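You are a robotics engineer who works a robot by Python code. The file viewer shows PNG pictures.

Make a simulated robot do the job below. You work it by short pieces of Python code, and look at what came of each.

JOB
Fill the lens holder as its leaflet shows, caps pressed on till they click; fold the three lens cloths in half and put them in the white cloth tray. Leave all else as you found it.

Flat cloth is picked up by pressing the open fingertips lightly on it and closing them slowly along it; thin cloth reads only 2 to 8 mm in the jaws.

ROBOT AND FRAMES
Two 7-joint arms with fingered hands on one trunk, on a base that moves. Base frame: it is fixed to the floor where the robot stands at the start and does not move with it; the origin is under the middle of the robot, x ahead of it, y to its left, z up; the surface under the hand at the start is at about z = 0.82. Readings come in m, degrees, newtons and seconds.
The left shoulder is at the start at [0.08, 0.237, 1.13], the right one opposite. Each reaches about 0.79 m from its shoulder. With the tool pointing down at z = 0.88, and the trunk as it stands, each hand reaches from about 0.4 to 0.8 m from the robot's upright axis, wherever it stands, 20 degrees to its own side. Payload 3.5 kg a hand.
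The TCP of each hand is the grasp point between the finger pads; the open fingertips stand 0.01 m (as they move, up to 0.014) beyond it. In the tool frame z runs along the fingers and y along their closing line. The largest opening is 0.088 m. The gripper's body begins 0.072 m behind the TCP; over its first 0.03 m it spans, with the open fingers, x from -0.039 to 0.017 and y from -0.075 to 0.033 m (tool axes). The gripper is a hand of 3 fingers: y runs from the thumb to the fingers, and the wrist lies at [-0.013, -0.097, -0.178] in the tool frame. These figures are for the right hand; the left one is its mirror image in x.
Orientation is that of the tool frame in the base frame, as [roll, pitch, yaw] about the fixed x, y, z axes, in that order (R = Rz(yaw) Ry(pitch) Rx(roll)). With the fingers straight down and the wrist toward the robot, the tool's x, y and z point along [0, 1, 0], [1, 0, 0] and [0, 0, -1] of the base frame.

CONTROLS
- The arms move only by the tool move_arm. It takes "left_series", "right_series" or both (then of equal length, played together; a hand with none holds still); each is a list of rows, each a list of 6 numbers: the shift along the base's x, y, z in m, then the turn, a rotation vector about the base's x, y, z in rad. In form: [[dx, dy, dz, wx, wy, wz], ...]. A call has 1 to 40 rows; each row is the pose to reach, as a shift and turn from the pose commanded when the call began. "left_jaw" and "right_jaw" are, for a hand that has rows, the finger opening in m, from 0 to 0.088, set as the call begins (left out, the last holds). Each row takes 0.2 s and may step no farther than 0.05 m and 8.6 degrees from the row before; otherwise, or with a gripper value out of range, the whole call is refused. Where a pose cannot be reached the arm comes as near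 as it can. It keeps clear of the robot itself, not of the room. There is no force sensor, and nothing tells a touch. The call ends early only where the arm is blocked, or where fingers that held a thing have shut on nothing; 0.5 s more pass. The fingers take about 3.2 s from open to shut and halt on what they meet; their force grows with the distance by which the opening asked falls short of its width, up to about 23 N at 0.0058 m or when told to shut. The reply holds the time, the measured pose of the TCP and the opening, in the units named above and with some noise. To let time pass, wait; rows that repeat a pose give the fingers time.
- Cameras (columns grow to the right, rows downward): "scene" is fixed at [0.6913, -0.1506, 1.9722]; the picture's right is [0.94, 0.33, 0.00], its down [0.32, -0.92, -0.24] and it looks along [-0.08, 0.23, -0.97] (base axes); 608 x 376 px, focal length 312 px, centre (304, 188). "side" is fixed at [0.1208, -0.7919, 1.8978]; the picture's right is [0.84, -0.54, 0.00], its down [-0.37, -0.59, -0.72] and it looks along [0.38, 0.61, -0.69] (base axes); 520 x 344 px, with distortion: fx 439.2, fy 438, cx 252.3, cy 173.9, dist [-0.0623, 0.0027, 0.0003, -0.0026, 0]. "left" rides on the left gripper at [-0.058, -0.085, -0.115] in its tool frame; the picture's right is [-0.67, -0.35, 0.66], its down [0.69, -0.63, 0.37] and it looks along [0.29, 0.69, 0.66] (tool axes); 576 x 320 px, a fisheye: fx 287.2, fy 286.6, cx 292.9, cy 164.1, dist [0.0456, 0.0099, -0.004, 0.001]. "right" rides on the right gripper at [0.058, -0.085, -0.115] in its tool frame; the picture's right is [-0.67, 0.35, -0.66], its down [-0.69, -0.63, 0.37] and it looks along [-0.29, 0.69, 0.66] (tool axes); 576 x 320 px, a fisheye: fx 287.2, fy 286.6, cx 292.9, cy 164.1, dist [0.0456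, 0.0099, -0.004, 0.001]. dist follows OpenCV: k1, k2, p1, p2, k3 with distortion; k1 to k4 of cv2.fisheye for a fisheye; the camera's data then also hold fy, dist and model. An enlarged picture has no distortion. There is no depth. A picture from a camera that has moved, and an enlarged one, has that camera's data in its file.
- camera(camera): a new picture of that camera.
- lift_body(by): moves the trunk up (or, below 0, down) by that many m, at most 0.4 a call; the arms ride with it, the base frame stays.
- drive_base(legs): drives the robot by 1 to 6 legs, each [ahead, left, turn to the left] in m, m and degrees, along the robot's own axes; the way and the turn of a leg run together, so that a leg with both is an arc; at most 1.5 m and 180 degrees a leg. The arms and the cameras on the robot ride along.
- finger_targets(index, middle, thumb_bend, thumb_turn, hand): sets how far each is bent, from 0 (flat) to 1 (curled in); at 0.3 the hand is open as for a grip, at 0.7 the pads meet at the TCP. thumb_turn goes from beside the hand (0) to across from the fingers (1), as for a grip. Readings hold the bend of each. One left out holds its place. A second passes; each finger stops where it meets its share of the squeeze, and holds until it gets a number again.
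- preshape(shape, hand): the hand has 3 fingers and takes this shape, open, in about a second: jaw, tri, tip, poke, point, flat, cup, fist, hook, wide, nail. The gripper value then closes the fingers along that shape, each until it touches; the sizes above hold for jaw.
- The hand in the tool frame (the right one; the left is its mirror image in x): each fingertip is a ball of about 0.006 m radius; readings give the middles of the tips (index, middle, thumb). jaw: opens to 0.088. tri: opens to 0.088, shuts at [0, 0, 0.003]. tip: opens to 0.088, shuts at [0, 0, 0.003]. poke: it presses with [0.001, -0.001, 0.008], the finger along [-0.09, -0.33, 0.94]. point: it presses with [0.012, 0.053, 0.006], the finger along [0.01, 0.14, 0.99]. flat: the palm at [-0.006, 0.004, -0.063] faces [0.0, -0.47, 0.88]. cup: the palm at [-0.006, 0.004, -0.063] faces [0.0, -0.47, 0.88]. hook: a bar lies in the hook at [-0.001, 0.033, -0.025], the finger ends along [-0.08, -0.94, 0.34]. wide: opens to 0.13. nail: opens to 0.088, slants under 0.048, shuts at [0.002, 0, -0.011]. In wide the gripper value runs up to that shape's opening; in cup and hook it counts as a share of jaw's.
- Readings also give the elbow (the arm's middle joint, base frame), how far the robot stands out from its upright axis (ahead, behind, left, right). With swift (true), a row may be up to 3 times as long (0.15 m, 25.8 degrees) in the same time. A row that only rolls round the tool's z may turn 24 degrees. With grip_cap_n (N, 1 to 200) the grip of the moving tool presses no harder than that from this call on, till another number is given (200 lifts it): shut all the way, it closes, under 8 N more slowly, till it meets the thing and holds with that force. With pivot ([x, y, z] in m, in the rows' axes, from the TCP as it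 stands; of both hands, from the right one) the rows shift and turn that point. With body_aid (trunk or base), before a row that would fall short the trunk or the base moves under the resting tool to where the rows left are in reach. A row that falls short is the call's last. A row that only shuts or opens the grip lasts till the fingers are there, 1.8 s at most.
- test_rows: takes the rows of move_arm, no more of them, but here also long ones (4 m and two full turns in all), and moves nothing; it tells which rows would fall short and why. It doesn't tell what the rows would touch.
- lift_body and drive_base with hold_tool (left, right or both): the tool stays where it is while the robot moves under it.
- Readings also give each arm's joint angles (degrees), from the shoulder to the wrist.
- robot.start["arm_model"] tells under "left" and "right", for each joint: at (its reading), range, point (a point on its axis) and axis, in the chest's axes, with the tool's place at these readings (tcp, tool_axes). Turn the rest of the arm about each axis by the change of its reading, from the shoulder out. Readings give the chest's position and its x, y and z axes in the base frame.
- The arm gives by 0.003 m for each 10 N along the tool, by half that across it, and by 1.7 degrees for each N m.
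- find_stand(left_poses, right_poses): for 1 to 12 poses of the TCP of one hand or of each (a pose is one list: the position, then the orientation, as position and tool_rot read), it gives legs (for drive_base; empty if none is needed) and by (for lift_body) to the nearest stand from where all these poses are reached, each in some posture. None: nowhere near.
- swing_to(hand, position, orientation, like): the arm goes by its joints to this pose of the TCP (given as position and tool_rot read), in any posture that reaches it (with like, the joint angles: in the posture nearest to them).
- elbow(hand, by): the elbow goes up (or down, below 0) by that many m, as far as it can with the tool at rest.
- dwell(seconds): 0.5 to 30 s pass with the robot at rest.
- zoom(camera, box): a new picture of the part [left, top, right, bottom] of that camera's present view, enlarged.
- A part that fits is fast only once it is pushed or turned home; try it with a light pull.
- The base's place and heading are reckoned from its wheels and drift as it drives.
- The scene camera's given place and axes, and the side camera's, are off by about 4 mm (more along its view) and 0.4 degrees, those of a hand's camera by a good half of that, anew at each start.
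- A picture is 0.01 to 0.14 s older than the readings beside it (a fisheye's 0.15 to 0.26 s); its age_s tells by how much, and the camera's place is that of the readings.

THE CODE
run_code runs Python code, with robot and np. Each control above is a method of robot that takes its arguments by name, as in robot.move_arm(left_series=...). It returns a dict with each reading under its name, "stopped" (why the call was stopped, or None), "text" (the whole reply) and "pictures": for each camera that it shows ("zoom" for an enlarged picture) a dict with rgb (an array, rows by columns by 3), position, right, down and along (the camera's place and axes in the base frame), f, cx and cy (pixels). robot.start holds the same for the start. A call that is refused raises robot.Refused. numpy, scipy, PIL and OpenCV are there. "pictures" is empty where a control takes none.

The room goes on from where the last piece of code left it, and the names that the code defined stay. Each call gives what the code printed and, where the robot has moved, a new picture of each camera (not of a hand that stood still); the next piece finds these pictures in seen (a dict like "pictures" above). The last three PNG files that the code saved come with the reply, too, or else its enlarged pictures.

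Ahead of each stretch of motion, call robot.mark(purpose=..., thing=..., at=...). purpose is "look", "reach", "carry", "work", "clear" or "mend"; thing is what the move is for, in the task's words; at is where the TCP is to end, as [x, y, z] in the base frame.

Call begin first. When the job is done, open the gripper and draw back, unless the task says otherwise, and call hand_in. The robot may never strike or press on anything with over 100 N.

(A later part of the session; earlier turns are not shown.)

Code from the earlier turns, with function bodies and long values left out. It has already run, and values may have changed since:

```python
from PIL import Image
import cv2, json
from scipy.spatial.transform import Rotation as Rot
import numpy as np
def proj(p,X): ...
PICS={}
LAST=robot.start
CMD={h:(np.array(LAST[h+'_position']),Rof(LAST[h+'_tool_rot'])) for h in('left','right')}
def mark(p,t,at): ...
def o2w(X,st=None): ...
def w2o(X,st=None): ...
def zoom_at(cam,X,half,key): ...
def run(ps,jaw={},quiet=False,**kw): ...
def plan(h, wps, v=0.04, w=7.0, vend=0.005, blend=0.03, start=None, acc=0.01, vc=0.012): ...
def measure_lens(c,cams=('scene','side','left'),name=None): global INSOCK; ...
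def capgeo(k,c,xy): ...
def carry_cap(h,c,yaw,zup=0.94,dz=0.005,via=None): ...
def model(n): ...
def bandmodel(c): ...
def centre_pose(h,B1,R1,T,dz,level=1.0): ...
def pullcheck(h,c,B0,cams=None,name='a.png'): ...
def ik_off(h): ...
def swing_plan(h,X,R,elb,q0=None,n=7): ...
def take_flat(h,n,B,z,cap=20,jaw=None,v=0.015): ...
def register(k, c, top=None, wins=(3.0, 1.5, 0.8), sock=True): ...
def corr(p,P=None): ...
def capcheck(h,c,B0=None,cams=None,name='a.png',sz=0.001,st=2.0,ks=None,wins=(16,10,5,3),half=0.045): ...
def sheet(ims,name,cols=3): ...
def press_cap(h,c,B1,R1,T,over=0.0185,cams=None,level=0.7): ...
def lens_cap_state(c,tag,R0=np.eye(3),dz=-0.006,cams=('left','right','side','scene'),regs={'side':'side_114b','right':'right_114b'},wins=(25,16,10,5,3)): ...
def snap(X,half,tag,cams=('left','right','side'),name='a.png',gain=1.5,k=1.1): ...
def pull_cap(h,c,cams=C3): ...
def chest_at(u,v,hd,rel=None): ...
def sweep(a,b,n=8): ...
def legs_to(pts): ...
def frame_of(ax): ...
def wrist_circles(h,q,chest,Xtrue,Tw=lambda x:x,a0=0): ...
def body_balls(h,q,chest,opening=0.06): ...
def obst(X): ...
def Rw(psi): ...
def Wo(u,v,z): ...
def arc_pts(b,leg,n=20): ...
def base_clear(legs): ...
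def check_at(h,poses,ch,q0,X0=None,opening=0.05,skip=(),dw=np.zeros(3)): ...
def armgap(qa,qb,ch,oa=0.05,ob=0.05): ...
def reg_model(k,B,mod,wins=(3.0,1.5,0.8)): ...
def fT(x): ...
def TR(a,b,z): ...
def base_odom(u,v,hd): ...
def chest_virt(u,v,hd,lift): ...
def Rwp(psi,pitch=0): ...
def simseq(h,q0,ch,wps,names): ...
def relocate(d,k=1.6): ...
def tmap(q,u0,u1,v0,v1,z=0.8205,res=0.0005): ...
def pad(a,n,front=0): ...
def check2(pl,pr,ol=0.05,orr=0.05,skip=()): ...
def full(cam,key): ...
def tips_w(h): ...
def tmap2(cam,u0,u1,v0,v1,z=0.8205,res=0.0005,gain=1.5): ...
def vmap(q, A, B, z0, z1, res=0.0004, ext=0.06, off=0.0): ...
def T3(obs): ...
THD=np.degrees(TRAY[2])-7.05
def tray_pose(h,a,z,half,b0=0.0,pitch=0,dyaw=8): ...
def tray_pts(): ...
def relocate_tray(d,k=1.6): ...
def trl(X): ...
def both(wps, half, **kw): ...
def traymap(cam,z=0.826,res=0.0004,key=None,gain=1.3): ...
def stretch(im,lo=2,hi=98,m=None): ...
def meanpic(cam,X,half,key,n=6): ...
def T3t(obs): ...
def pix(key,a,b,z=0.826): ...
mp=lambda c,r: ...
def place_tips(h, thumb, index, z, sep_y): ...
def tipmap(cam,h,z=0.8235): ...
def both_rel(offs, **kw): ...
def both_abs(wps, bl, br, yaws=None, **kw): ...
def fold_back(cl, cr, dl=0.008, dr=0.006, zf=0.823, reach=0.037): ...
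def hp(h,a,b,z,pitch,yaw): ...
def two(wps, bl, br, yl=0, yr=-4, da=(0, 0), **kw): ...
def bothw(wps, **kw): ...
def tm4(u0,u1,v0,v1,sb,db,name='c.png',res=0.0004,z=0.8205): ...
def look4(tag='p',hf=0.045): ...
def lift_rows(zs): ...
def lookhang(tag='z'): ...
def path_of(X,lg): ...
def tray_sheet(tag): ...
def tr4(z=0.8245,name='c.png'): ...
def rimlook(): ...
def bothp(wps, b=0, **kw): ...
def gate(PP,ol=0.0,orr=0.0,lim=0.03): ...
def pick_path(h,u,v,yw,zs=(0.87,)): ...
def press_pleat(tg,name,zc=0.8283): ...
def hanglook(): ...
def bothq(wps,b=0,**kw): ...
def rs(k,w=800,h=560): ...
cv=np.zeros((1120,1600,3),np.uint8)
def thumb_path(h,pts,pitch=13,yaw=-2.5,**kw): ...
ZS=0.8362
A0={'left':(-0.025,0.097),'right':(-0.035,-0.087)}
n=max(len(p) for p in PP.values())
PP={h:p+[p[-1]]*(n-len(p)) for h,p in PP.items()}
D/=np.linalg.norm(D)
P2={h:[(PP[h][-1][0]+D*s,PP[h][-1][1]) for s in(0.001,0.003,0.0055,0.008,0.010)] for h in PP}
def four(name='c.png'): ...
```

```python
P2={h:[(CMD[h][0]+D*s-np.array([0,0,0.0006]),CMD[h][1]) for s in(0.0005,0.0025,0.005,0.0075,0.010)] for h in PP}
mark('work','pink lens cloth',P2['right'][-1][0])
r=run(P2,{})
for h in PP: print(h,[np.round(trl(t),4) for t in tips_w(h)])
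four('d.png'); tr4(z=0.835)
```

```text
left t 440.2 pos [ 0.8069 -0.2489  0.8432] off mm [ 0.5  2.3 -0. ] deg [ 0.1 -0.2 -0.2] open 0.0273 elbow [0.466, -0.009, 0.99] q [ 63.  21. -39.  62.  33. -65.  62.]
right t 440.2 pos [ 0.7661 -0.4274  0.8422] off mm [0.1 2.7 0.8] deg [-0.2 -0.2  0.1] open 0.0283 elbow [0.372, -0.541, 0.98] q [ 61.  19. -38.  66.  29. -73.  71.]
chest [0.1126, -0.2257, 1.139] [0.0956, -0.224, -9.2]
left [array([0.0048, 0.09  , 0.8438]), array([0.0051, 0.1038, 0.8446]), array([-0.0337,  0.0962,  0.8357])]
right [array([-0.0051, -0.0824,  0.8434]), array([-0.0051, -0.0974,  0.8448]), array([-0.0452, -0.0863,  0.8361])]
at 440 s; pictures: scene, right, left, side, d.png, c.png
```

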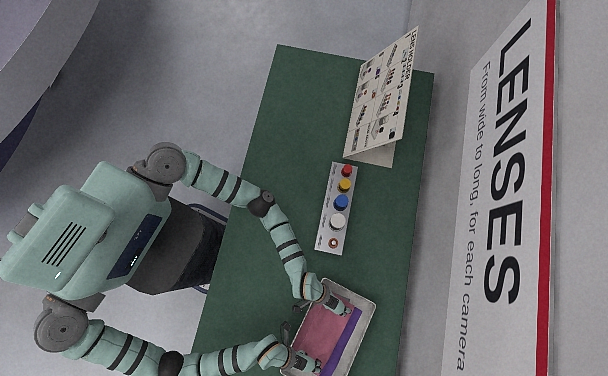

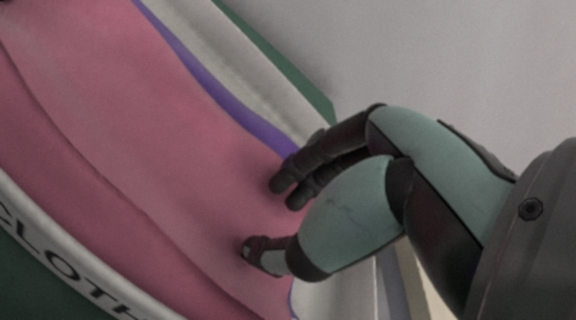

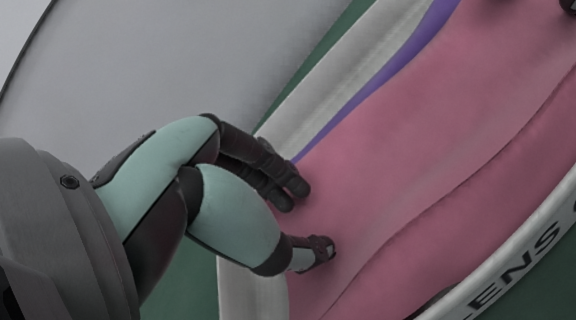

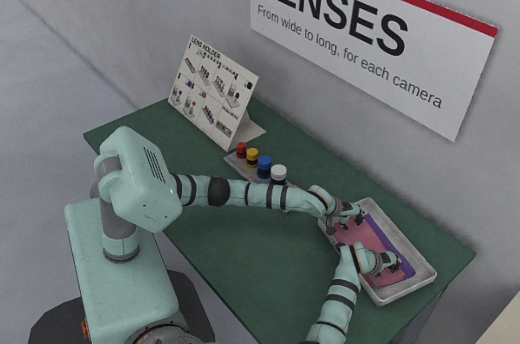

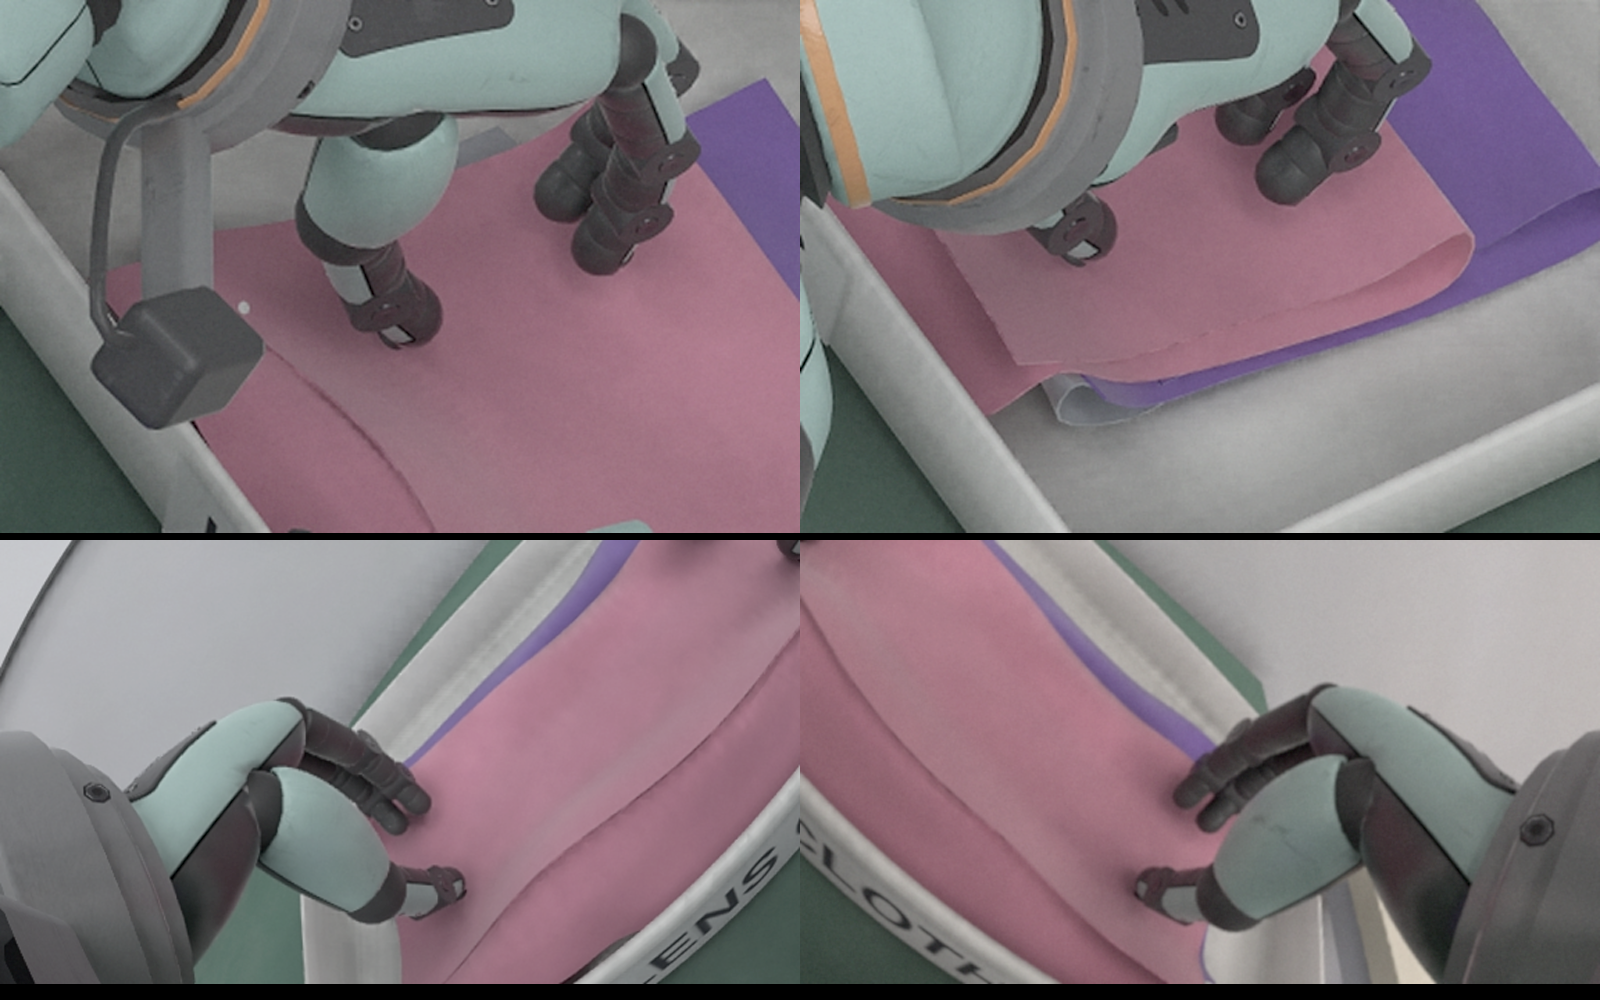

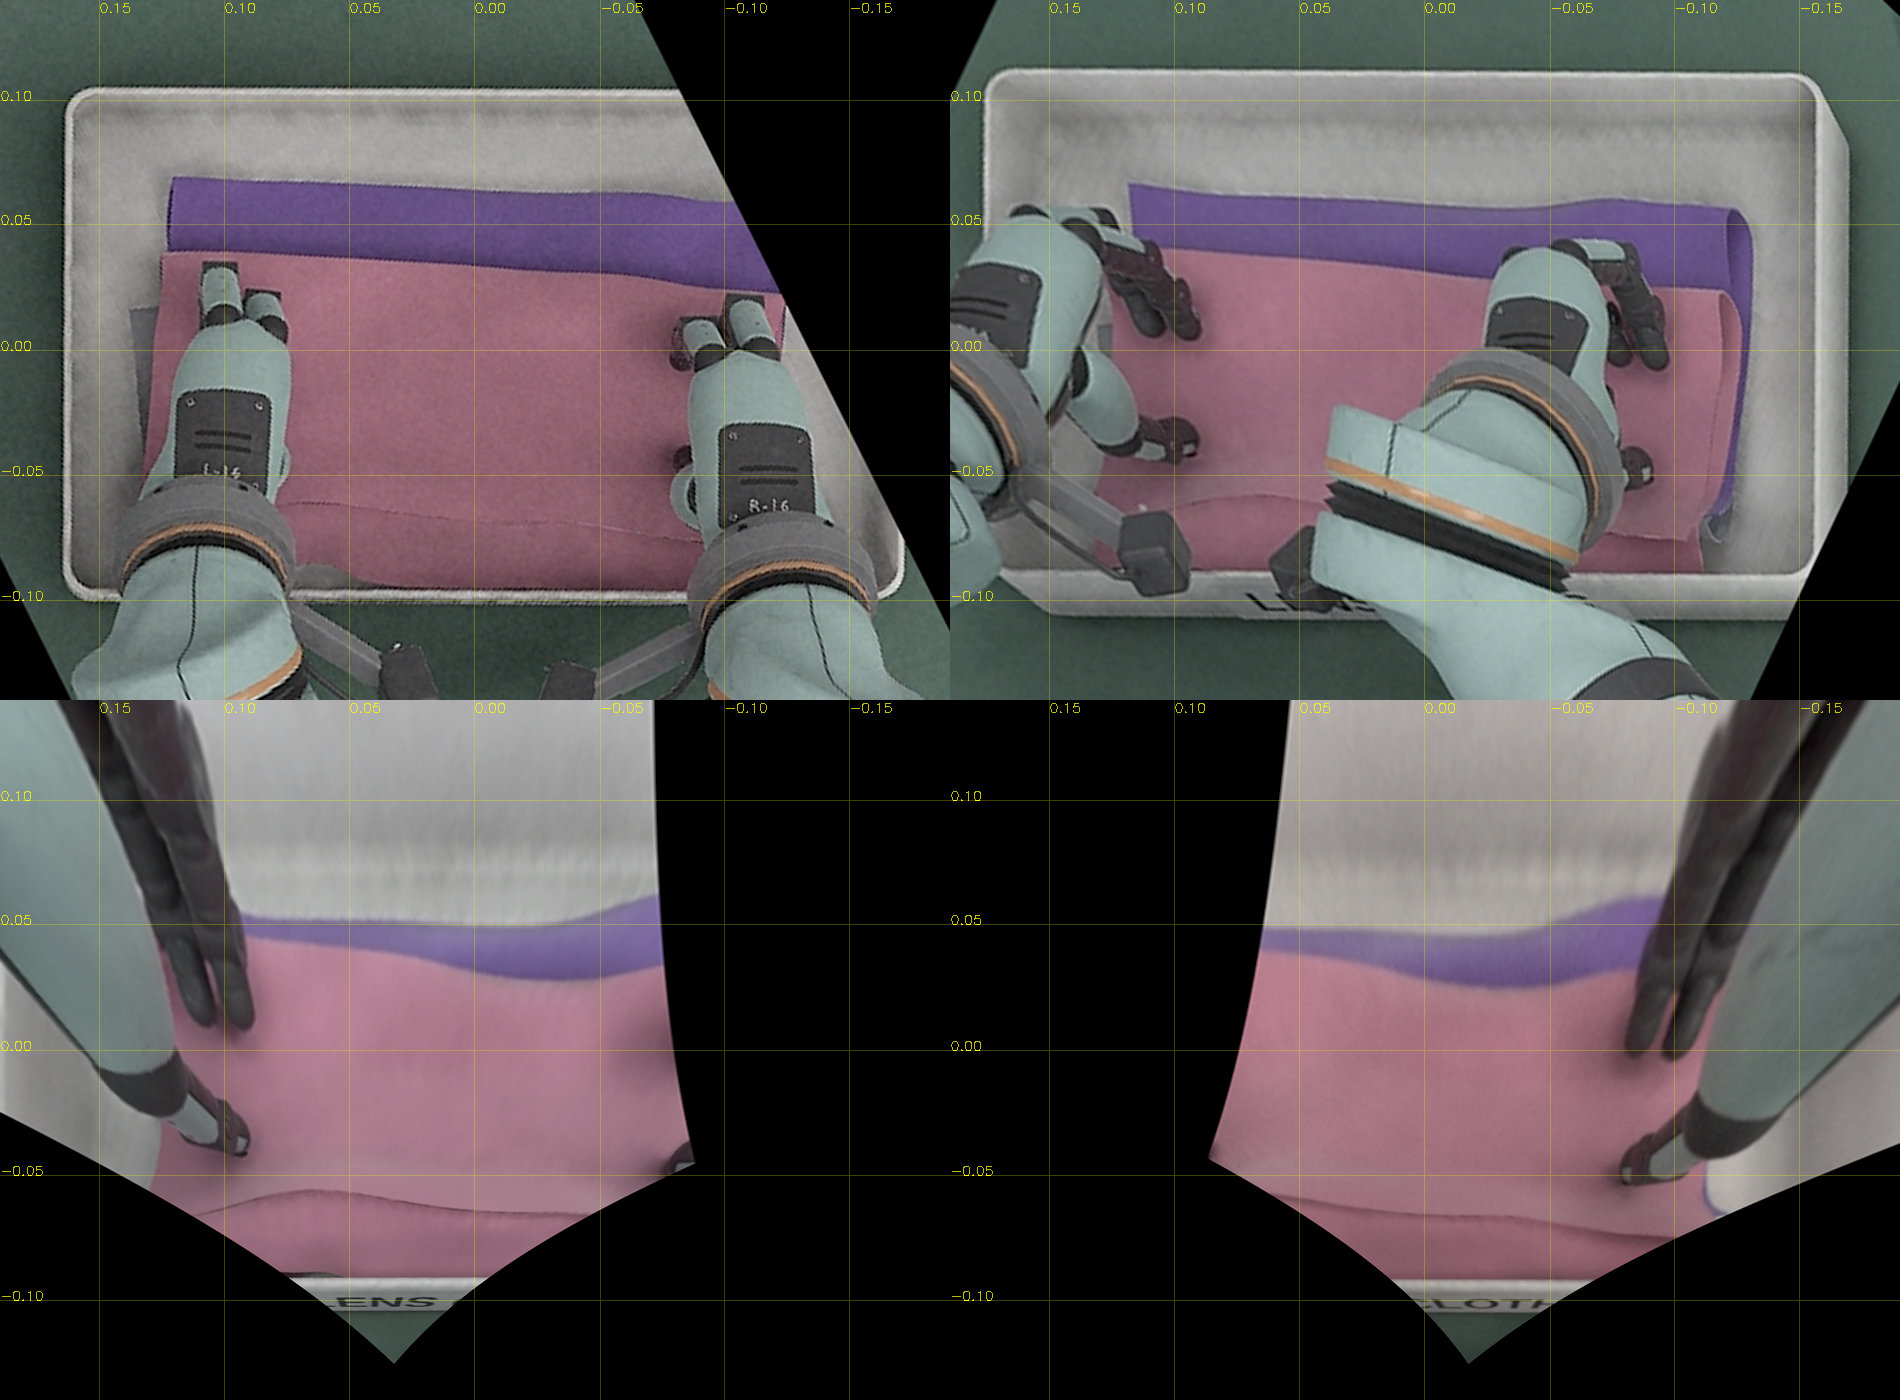

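```python
import os,glob
print(os.getcwd()); fs=sorted(glob.glob('*')); print(len(fs),fs[-30:])
print(list(PICS.keys())[-80:])
import sys
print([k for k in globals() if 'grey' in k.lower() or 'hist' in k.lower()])
```

```text
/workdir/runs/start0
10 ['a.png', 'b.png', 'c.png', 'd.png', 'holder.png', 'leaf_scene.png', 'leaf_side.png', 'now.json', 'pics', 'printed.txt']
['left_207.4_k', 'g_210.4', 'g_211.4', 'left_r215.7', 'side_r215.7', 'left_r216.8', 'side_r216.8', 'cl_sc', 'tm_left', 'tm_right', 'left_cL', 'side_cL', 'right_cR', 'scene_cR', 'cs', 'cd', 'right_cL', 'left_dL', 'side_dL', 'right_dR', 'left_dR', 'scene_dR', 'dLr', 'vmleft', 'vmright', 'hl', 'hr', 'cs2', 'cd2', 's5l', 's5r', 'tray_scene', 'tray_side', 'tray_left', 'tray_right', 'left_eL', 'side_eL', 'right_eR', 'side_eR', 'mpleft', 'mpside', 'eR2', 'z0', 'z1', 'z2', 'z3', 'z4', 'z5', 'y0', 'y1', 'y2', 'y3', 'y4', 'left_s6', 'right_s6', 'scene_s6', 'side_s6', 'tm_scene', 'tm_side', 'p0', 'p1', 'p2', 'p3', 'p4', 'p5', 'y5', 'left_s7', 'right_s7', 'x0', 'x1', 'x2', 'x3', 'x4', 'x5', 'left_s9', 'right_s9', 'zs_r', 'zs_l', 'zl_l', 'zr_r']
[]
at 440 s; pictures: none, as the robot has not moved
```

```python
fs=sorted(glob.glob('pics/*.png'),key=lambda s:int(os.path.basename(s).split('_')[0]) if os.path.basename(s).split('_')[0].isdigit() else -1); print(len(fs),fs[-12:])
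sd=[f for f in fs if f.endswith('_side.png')][-260:]
sel=sd[::4]
tiles=[]
for f in sel:
    im=np.array(Image.open(f).convert('RGB'))[185:315,305:445].copy(); cv2.putText(im,os.path.basename(f).split('_')[0],(2,12),0,0.45,(255,255,0),1); tiles.append(im)
while len(tiles)%11: tiles.append(np.zeros_like(tiles[0]))
Image.fromarray(np.vstack([np.hstack(tiles[i:i+11]) for i in range(0,len(tiles),11)])).save('c.png')
```

```text
1708 ['pics/1568_left.png', 'pics/1569_right.png', 'pics/1570_scene.png', 'pics/1571_zoom.png', 'pics/1572_side.png', 'pics/1573_zoom.png', 'pics/1574_left.png', 'pics/1575_right.png', 'pics/1576_right.png', 'pics/1576_left.png', 'pics/1576_scene.png', 'pics/1576_side.png']
at 440 s; pictures: c.png
```

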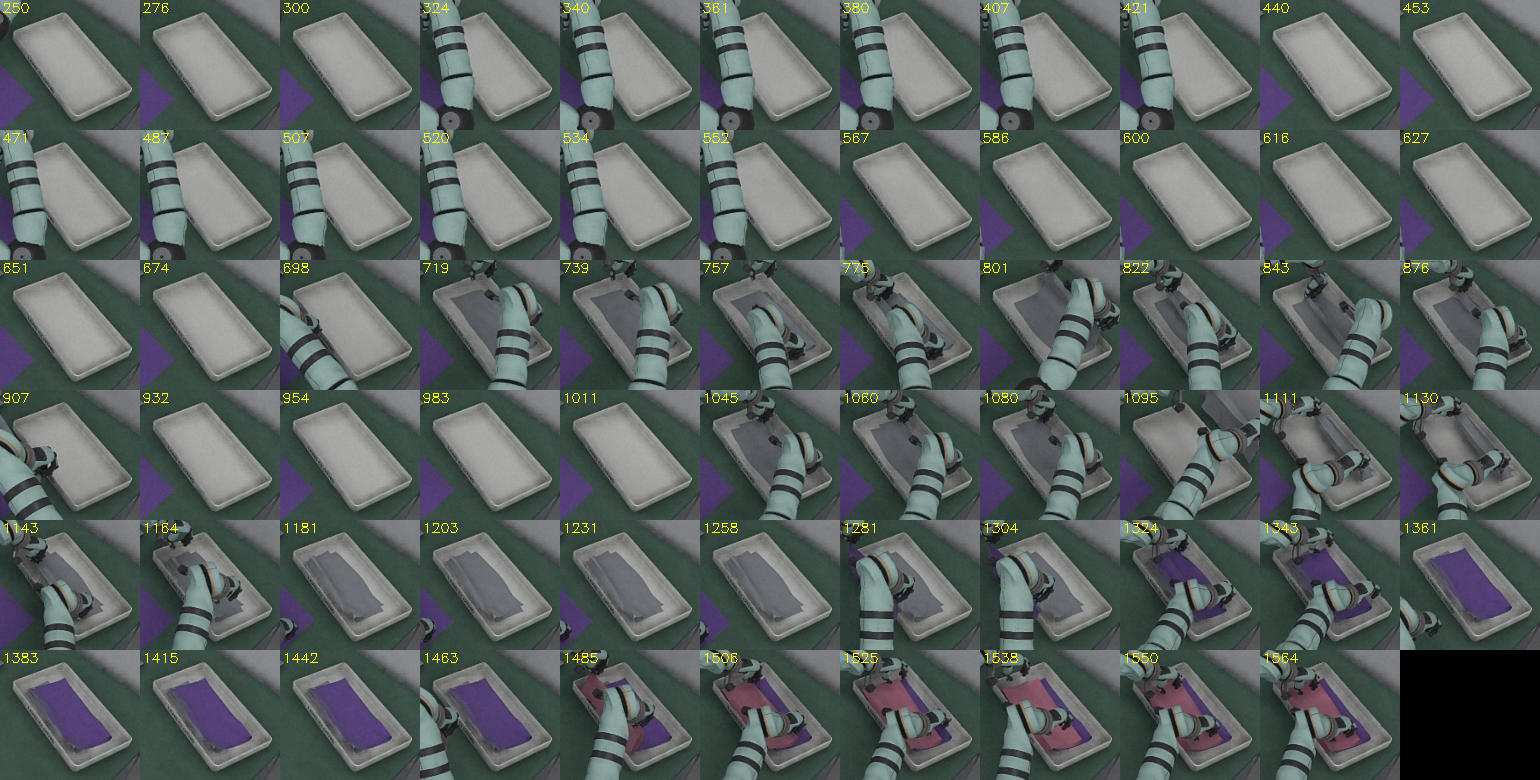

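```python
num=lambda s:int(os.path.basename(s).split('_')[0])
zs=[f for f in fs if f.endswith('_zoom.png') and (1160<=num(f)<=1200 or 1345<=num(f)<=1370)]
print(zs)
tiles=[]
for f in zs[:24]:
    im=np.array(Image.open(f).convert('RGB')); s=min(400/im.shape[1],280/im.shape[0]); im=cv2.resize(im,None,fx=s,fy=s,interpolation=cv2.INTER_AREA); t=np.zeros((280,400,3),np.uint8); t[:im.shape[0],:im.shape[1]]=(255*(im/255.)**(1/1.3)).astype(np.uint8); cv2.putText(t,str(num(f)),(2,14),0,0.5,(255,255,0),1); tiles.append(t)
while len(tiles)%4: tiles.append(np.zeros_like(tiles[0]))
Image.fromarray(np.vstack([np.hstack(tiles[i:i+4]) for i in range(0,len(tiles),4)])).save('c.png')
```

```text
['pics/1163_zoom.png', 'pics/1165_zoom.png', 'pics/1173_zoom.png', 'pics/1175_zoom.png', 'pics/1185_zoom.png', 'pics/1187_zoom.png', 'pics/1189_zoom.png', 'pics/1191_zoom.png', 'pics/1193_zoom.png', 'pics/1195_zoom.png', 'pics/1197_zoom.png', 'pics/1199_zoom.png', 'pics/1346_zoom.png', 'pics/1348_zoom.png', 'pics/1350_zoom.png', 'pics/1356_zoom.png', 'pics/1358_zoom.png', 'pics/1363_zoom.png', 'pics/1365_zoom.png', 'pics/1369_zoom.png']
at 440 s; pictures: c.png
```

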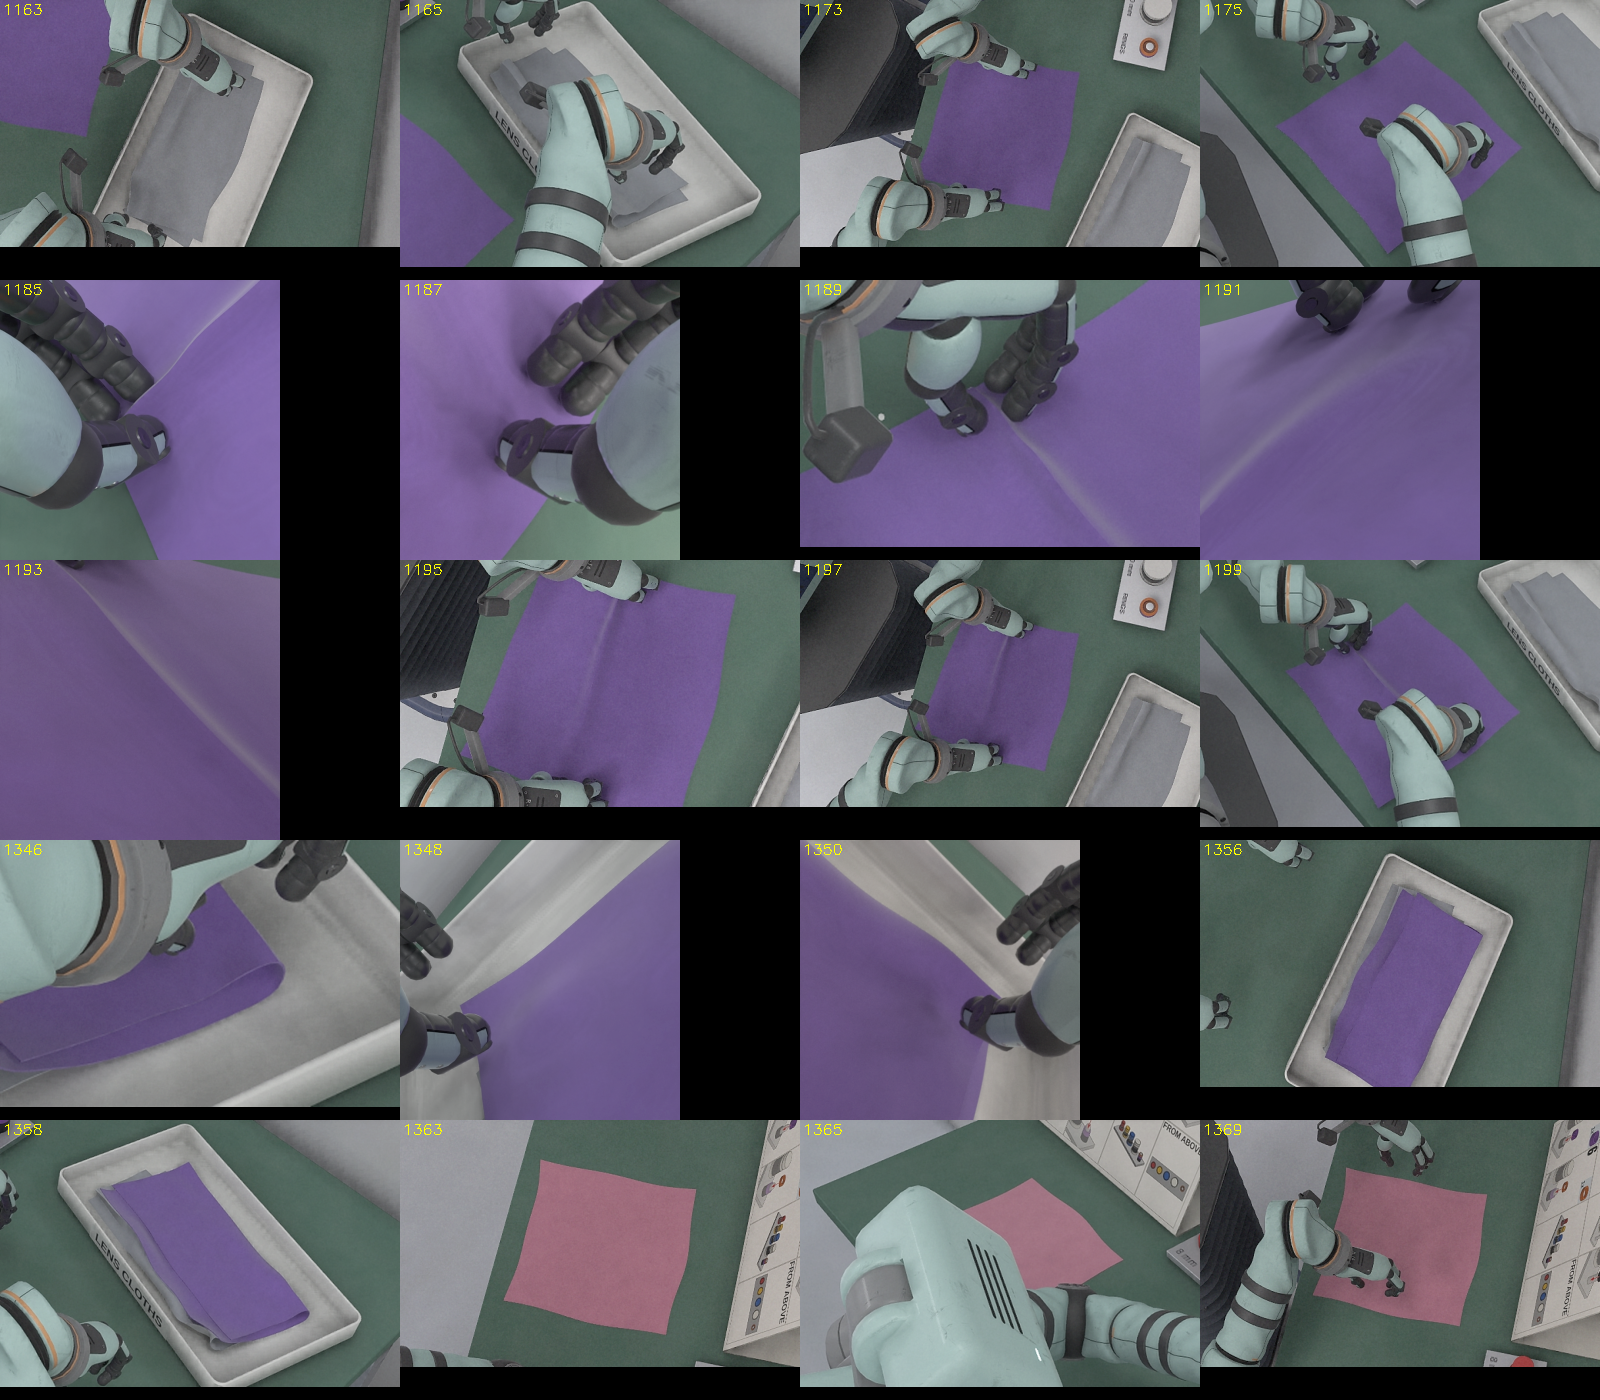

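```python
def crop(n,box,w=800,h=560):
    im=np.array(Image.open('pics/%d_zoom.png'%n).convert('RGB')); H,W_=im.shape[:2]
    c=im[int(box[1]*H):int(box[3]*H),int(box[0]*W_):int(box[2]*W_)]; s=min(w/c.shape[1],h/c.shape[0]); c=cv2.resize(c,None,fx=s,fy=s,interpolation=cv2.INTER_CUBIC).astype(float)
    c=np.clip((c-50)*2.0,0,255).astype(np.uint8); t=np.zeros((h,w,3),np.uint8); t[:c.shape[0],:c.shape[1]]=c[:h,:w]; return t
Image.fromarray(np.vstack([np.hstack([crop(1165,(0.15,0.1,0.55,0.5)),crop(1165,(0.45,0.55,0.85,0.95))]),np.hstack([crop(1175,(0.68,0,1,0.6)),crop(1358,(0.15,0.1,0.85,0.95))])])).save('c.png')
```

```text
at 440 s; pictures: c.png
```

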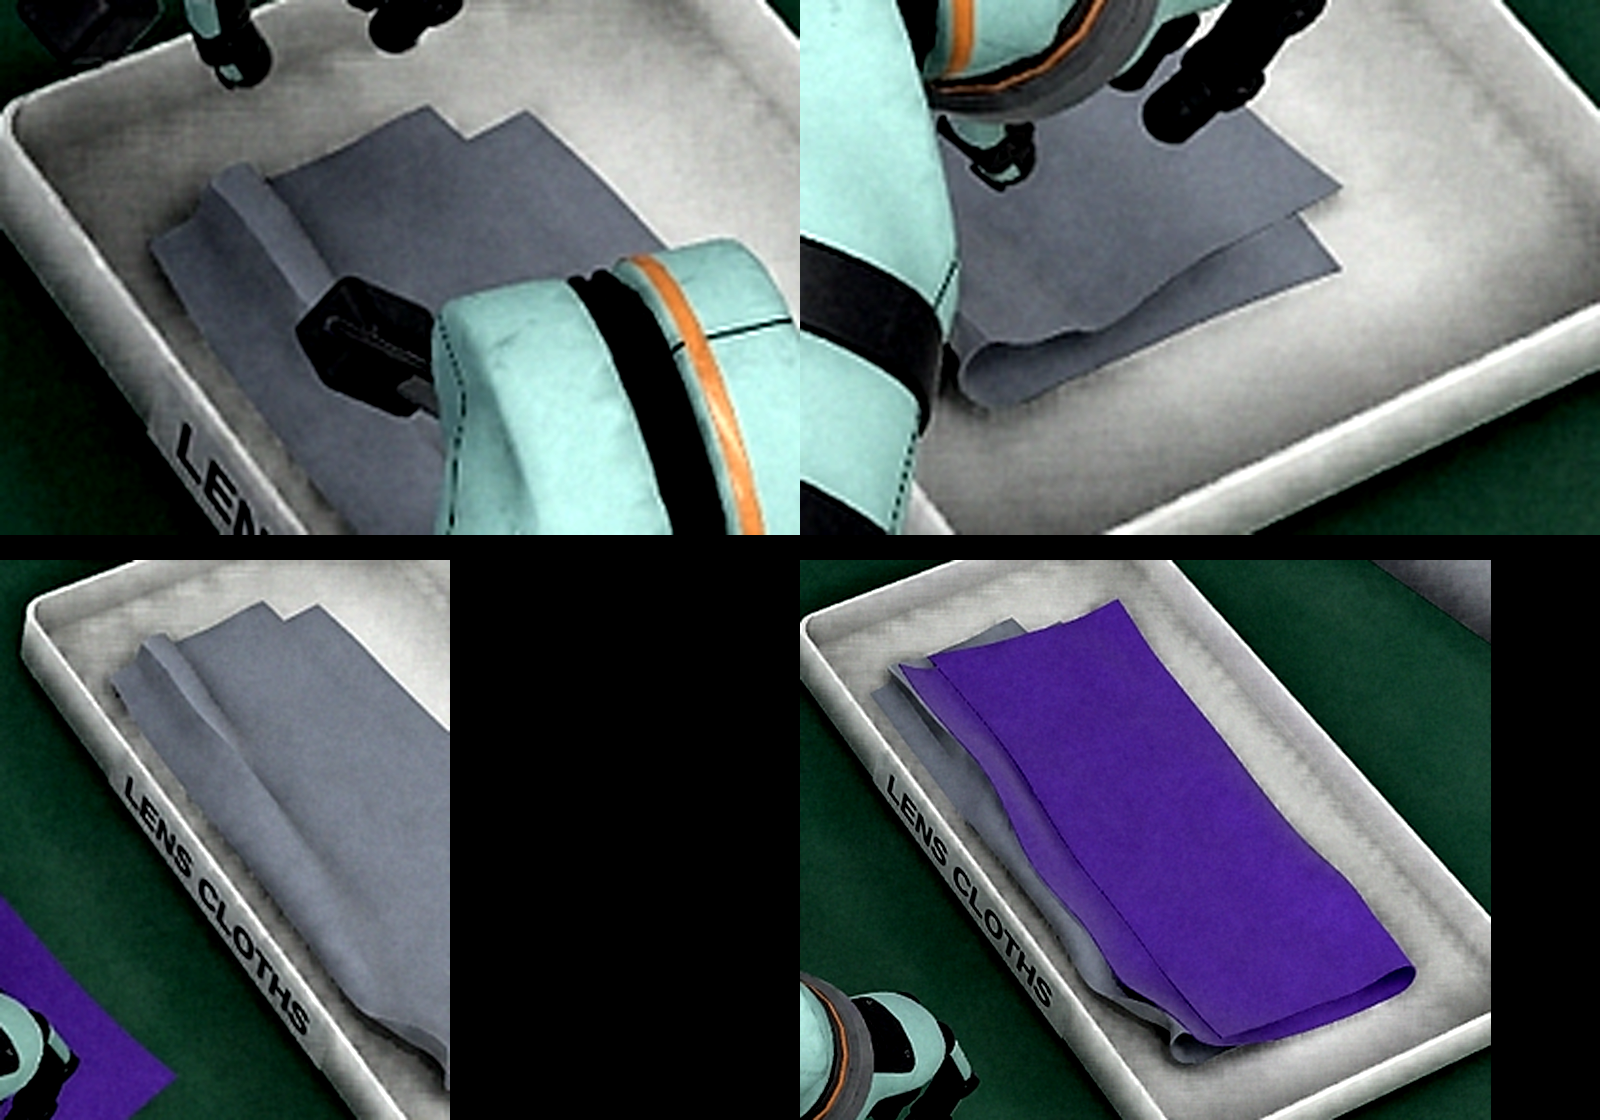

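```python
zs=[f for f in fs if f.endswith('_zoom.png') and num(f)>=1530]; print(zs)
zoom_at('side',TR(-0.06,-0.115,0.83),0.035,'zs_r2')
def cr(n,box,s=4):
    im=np.array(Image.open('pics/%d_zoom.png'%n).convert('RGB')); c=im[box[1]:box[3],box[0]:box[2]]; c=cv2.resize(c,None,fx=s,fy=s,interpolation=cv2.INTER_CUBIC).astype(float); c=np.clip((c-40)*1.9,0,255).astype(np.uint8)
    for x in range(0,c.shape[1],100): cv2.line(c,(x,0),(x,c.shape[0]),(255,255,0),1)
    for y in range(0,c.shape[0],100): cv2.line(c,(0,y),(c.shape[1],y),(255,255,0),1)
    return c
ns=[num(f) for f in zs]; print(ns)
```

```text
['pics/1533_zoom.png', 'pics/1535_zoom.png', 'pics/1540_zoom.png', 'pics/1542_zoom.png', 'pics/1544_zoom.png', 'pics/1546_zoom.png', 'pics/1551_zoom.png', 'pics/1553_zoom.png', 'pics/1557_zoom.png', 'pics/1559_zoom.png', 'pics/1565_zoom.png', 'pics/1567_zoom.png', 'pics/1571_zoom.png', 'pics/1573_zoom.png']
[1533, 1535, 1540, 1542, 1544, 1546, 1551, 1553, 1557, 1559, 1565, 1567, 1571, 1573]
at 440 s; pictures: 1578_zoom.png
```

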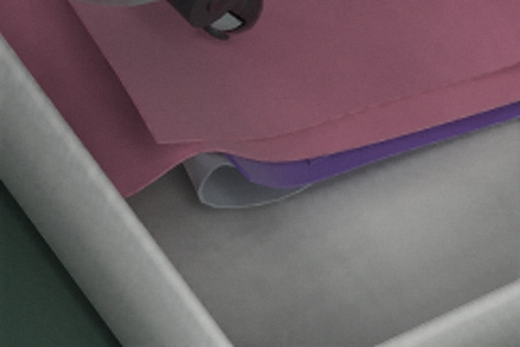

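```python
Image.fromarray(np.vstack([cr(1551,(100,190,520,290)),cr(1565,(100,190,520,290))])).save('c.png')
Image.fromarray(np.vstack([cr(1553,(50,30,520,200),3),cr(1567,(50,30,520,200),3)])).save('d.png')
q=corr(PICS['zs_r']); p=proj(q,np.array([TR(-0.06,-0.115,0.826),TR(-0.07,-0.115,0.826),TR(-0.06,-0.105,0.826),TR(-0.06,-0.115,0.836)])); print((p[1:]-p[0])*4)
```

```text
[[-107.6888   49.6378]
 [ -80.8497 -104.8524]
 [  27.1973  -71.0314]]
at 440 s; pictures: c.png, d.png
```

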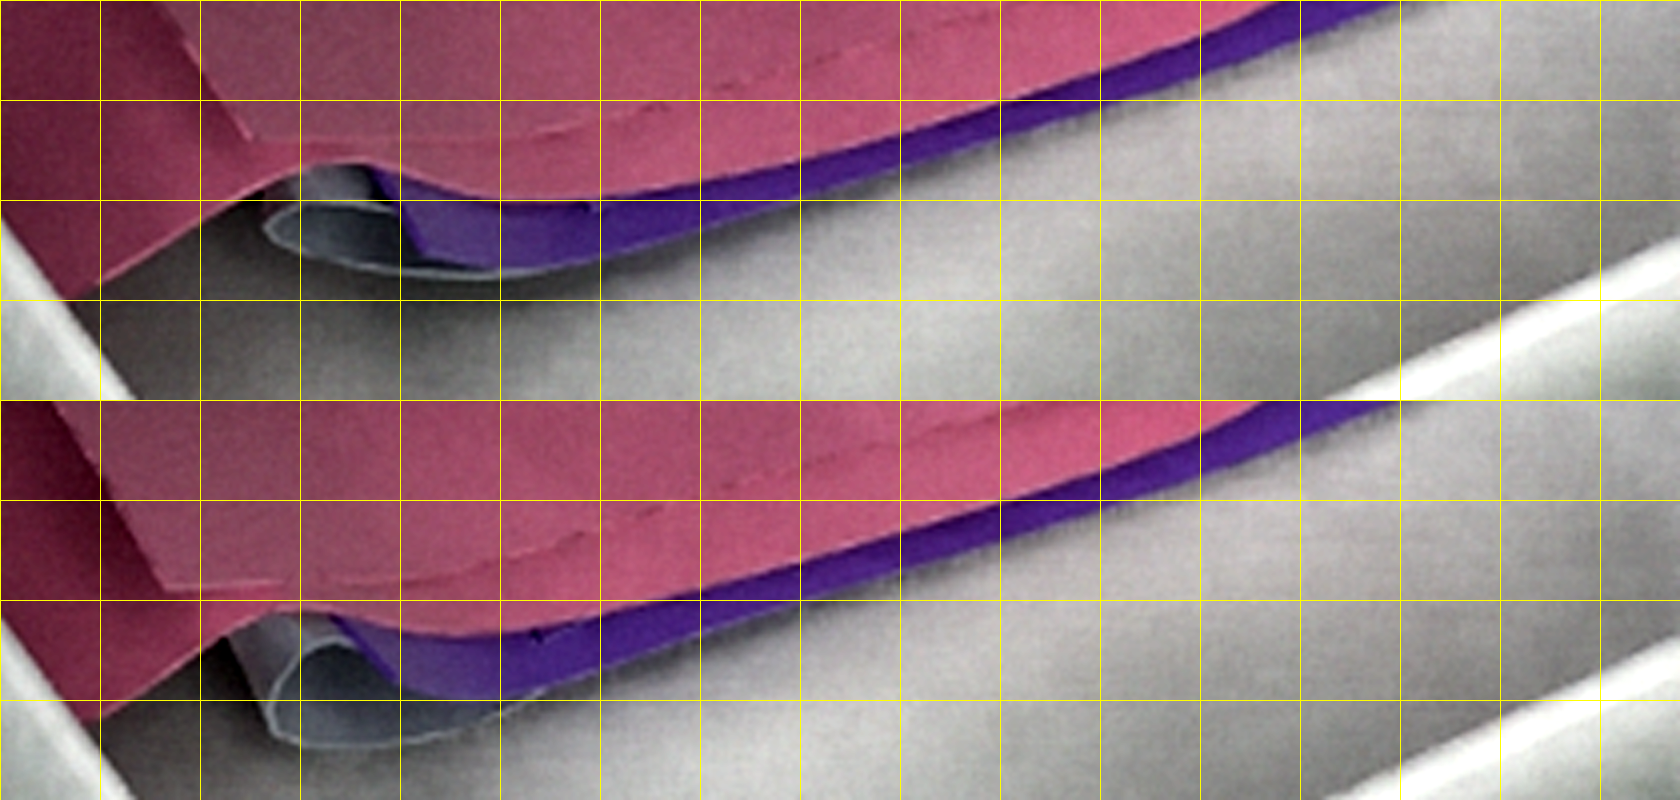

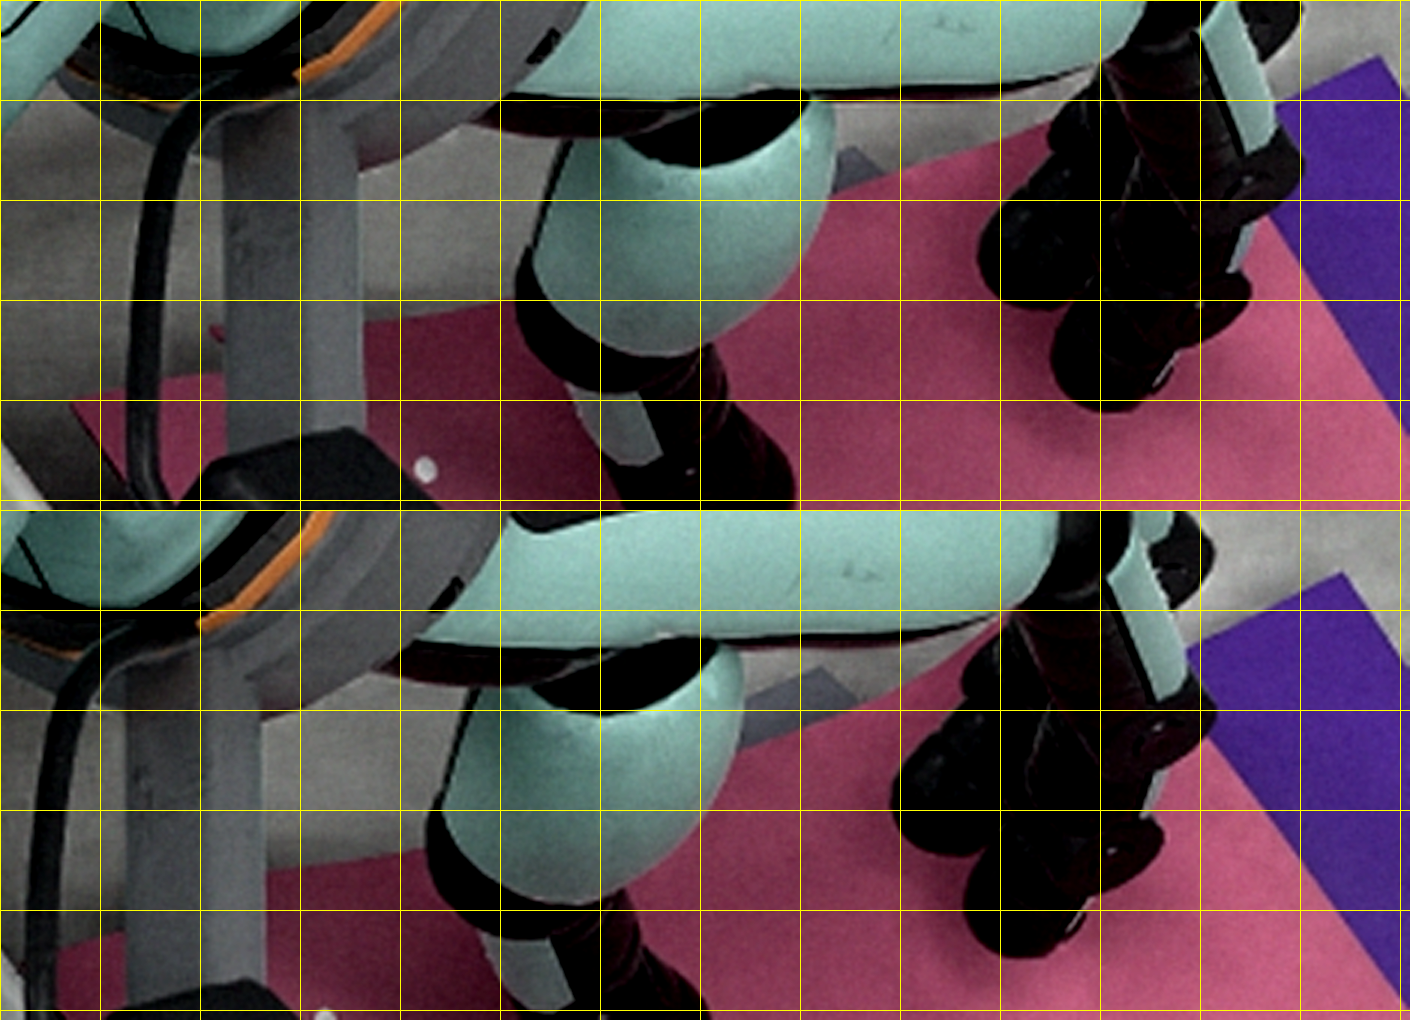

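```python
PA={};PB={}
for h,s in(('left',1),('right',-1)):
    a,b,z=trl(o2w(CMD[h][0]))
    P=plan(h,[(w2o(TR(a+0.002,b,0.895)),None),(w2o(TR(-0.08,b+s*0.015,0.945)),Rwp(THD-2.5,12)),(w2o(TR(-0.19,b+s*0.04,0.975)),Rwp(THD-2.5,16))],v=0.035,vend=0.006,blend=0.03,vc=0.02)
    PA[h]=P
n=max(len(p) for p in PA.values()); PA={h:p+[p[-1]]*(n-len(p)) for h,p in PA.items()}
for h in PA: print(h,[np.round(trl(o2w(X)),3).tolist() for X,R in PA[h]])
gate(PA,0.06,0.06)
```

```text
left [[-0.014, 0.094, 0.858], [-0.015, 0.094, 0.882], [-0.03, 0.097, 0.907], [-0.052, 0.102, 0.924], [-0.074, 0.107, 0.939], [-0.095, 0.112, 0.949], [-0.116, 0.117, 0.955], [-0.134, 0.121, 0.96], [-0.15, 0.124, 0.964], [-0.163, 0.127, 0.968], [-0.174, 0.13, 0.971], [-0.183, 0.132, 0.973], [-0.19, 0.134, 0.975]]
right [[-0.025, -0.089, 0.856], [-0.025, -0.09, 0.879], [-0.037, -0.093, 0.906], [-0.057, -0.098, 0.925], [-0.077, -0.104, 0.94], [-0.098, -0.109, 0.949], [-0.117, -0.113, 0.955], [-0.135, -0.117, 0.96], [-0.15, -0.121, 0.964], [-0.164, -0.124, 0.968], [-0.175, -0.126, 0.971], [-0.183, -0.128, 0.973], [-0.19, -0.129, 0.975]]
left [  48.   32.  -25.  123.   56. -120.   86.] {}
right [  46.   25.  -23.  123.   52. -128.   88.] {}
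every row is in reach
at 440 s; pictures: scene, side
```

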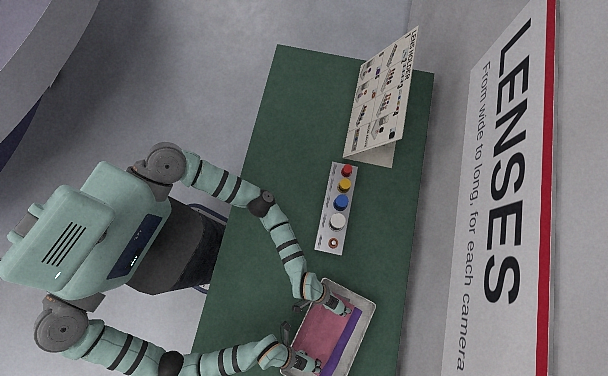

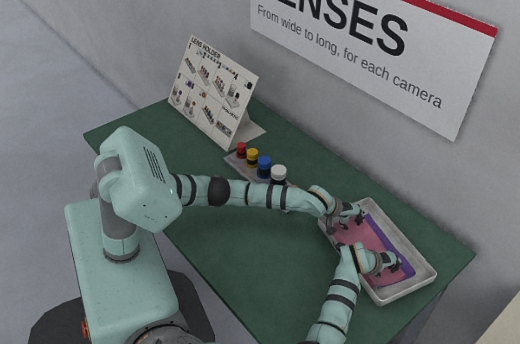

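```python
PA={}
for h,s in(('left',1),('right',-1)):
    a,b,z=trl(o2w(CMD[h][0]))
    PA[h]=plan(h,[(w2o(TR(a+0.002,b,0.895)),None),(w2o(TR(-0.08,b+s*0.015,0.945)),Rwp(THD-2.5,20)),(w2o(TR(-0.18,b+s*0.04,0.975)),Rwp(THD-2.5,32))],v=0.035,vend=0.006,blend=0.03,vc=0.02)
gate(PA,0.07,0.07)
mark('clear','pink lens cloth',PA['right'][-1][0])
r=run(PA,{'left':0.07,'right':0.07})
tr4(z=0.835)
```

```text
left [  41.   35.  -31.  127.   29. -100.   81.] {}
right [  41.   31.  -31.  126.   27. -106.   84.] {}
every row is in reach
left t 443.4 pos [ 0.6508 -0.182   0.9743] off mm [ 0.4  2.3 -0.7] deg [-0.3  0.2 -0.2] open 0.0711 elbow [0.401, 0.109, 0.938] q [ 41.  36. -31. 127.  29. -98.  82.]
right t 443.4 pos [ 0.6065 -0.4413  0.9761] off mm [-0.   2.4  1.1] deg [-0.1 -0.2  0.1] open 0.0703 elbow [0.285, -0.616, 0.929] q [  42.   32.  -32.  126.   27. -106.   86.]
chest [0.1115, -0.2254, 1.1389] [0.0956, -0.224, -9.2]
at 443 s; pictures: scene, right, left, side, c.png
```

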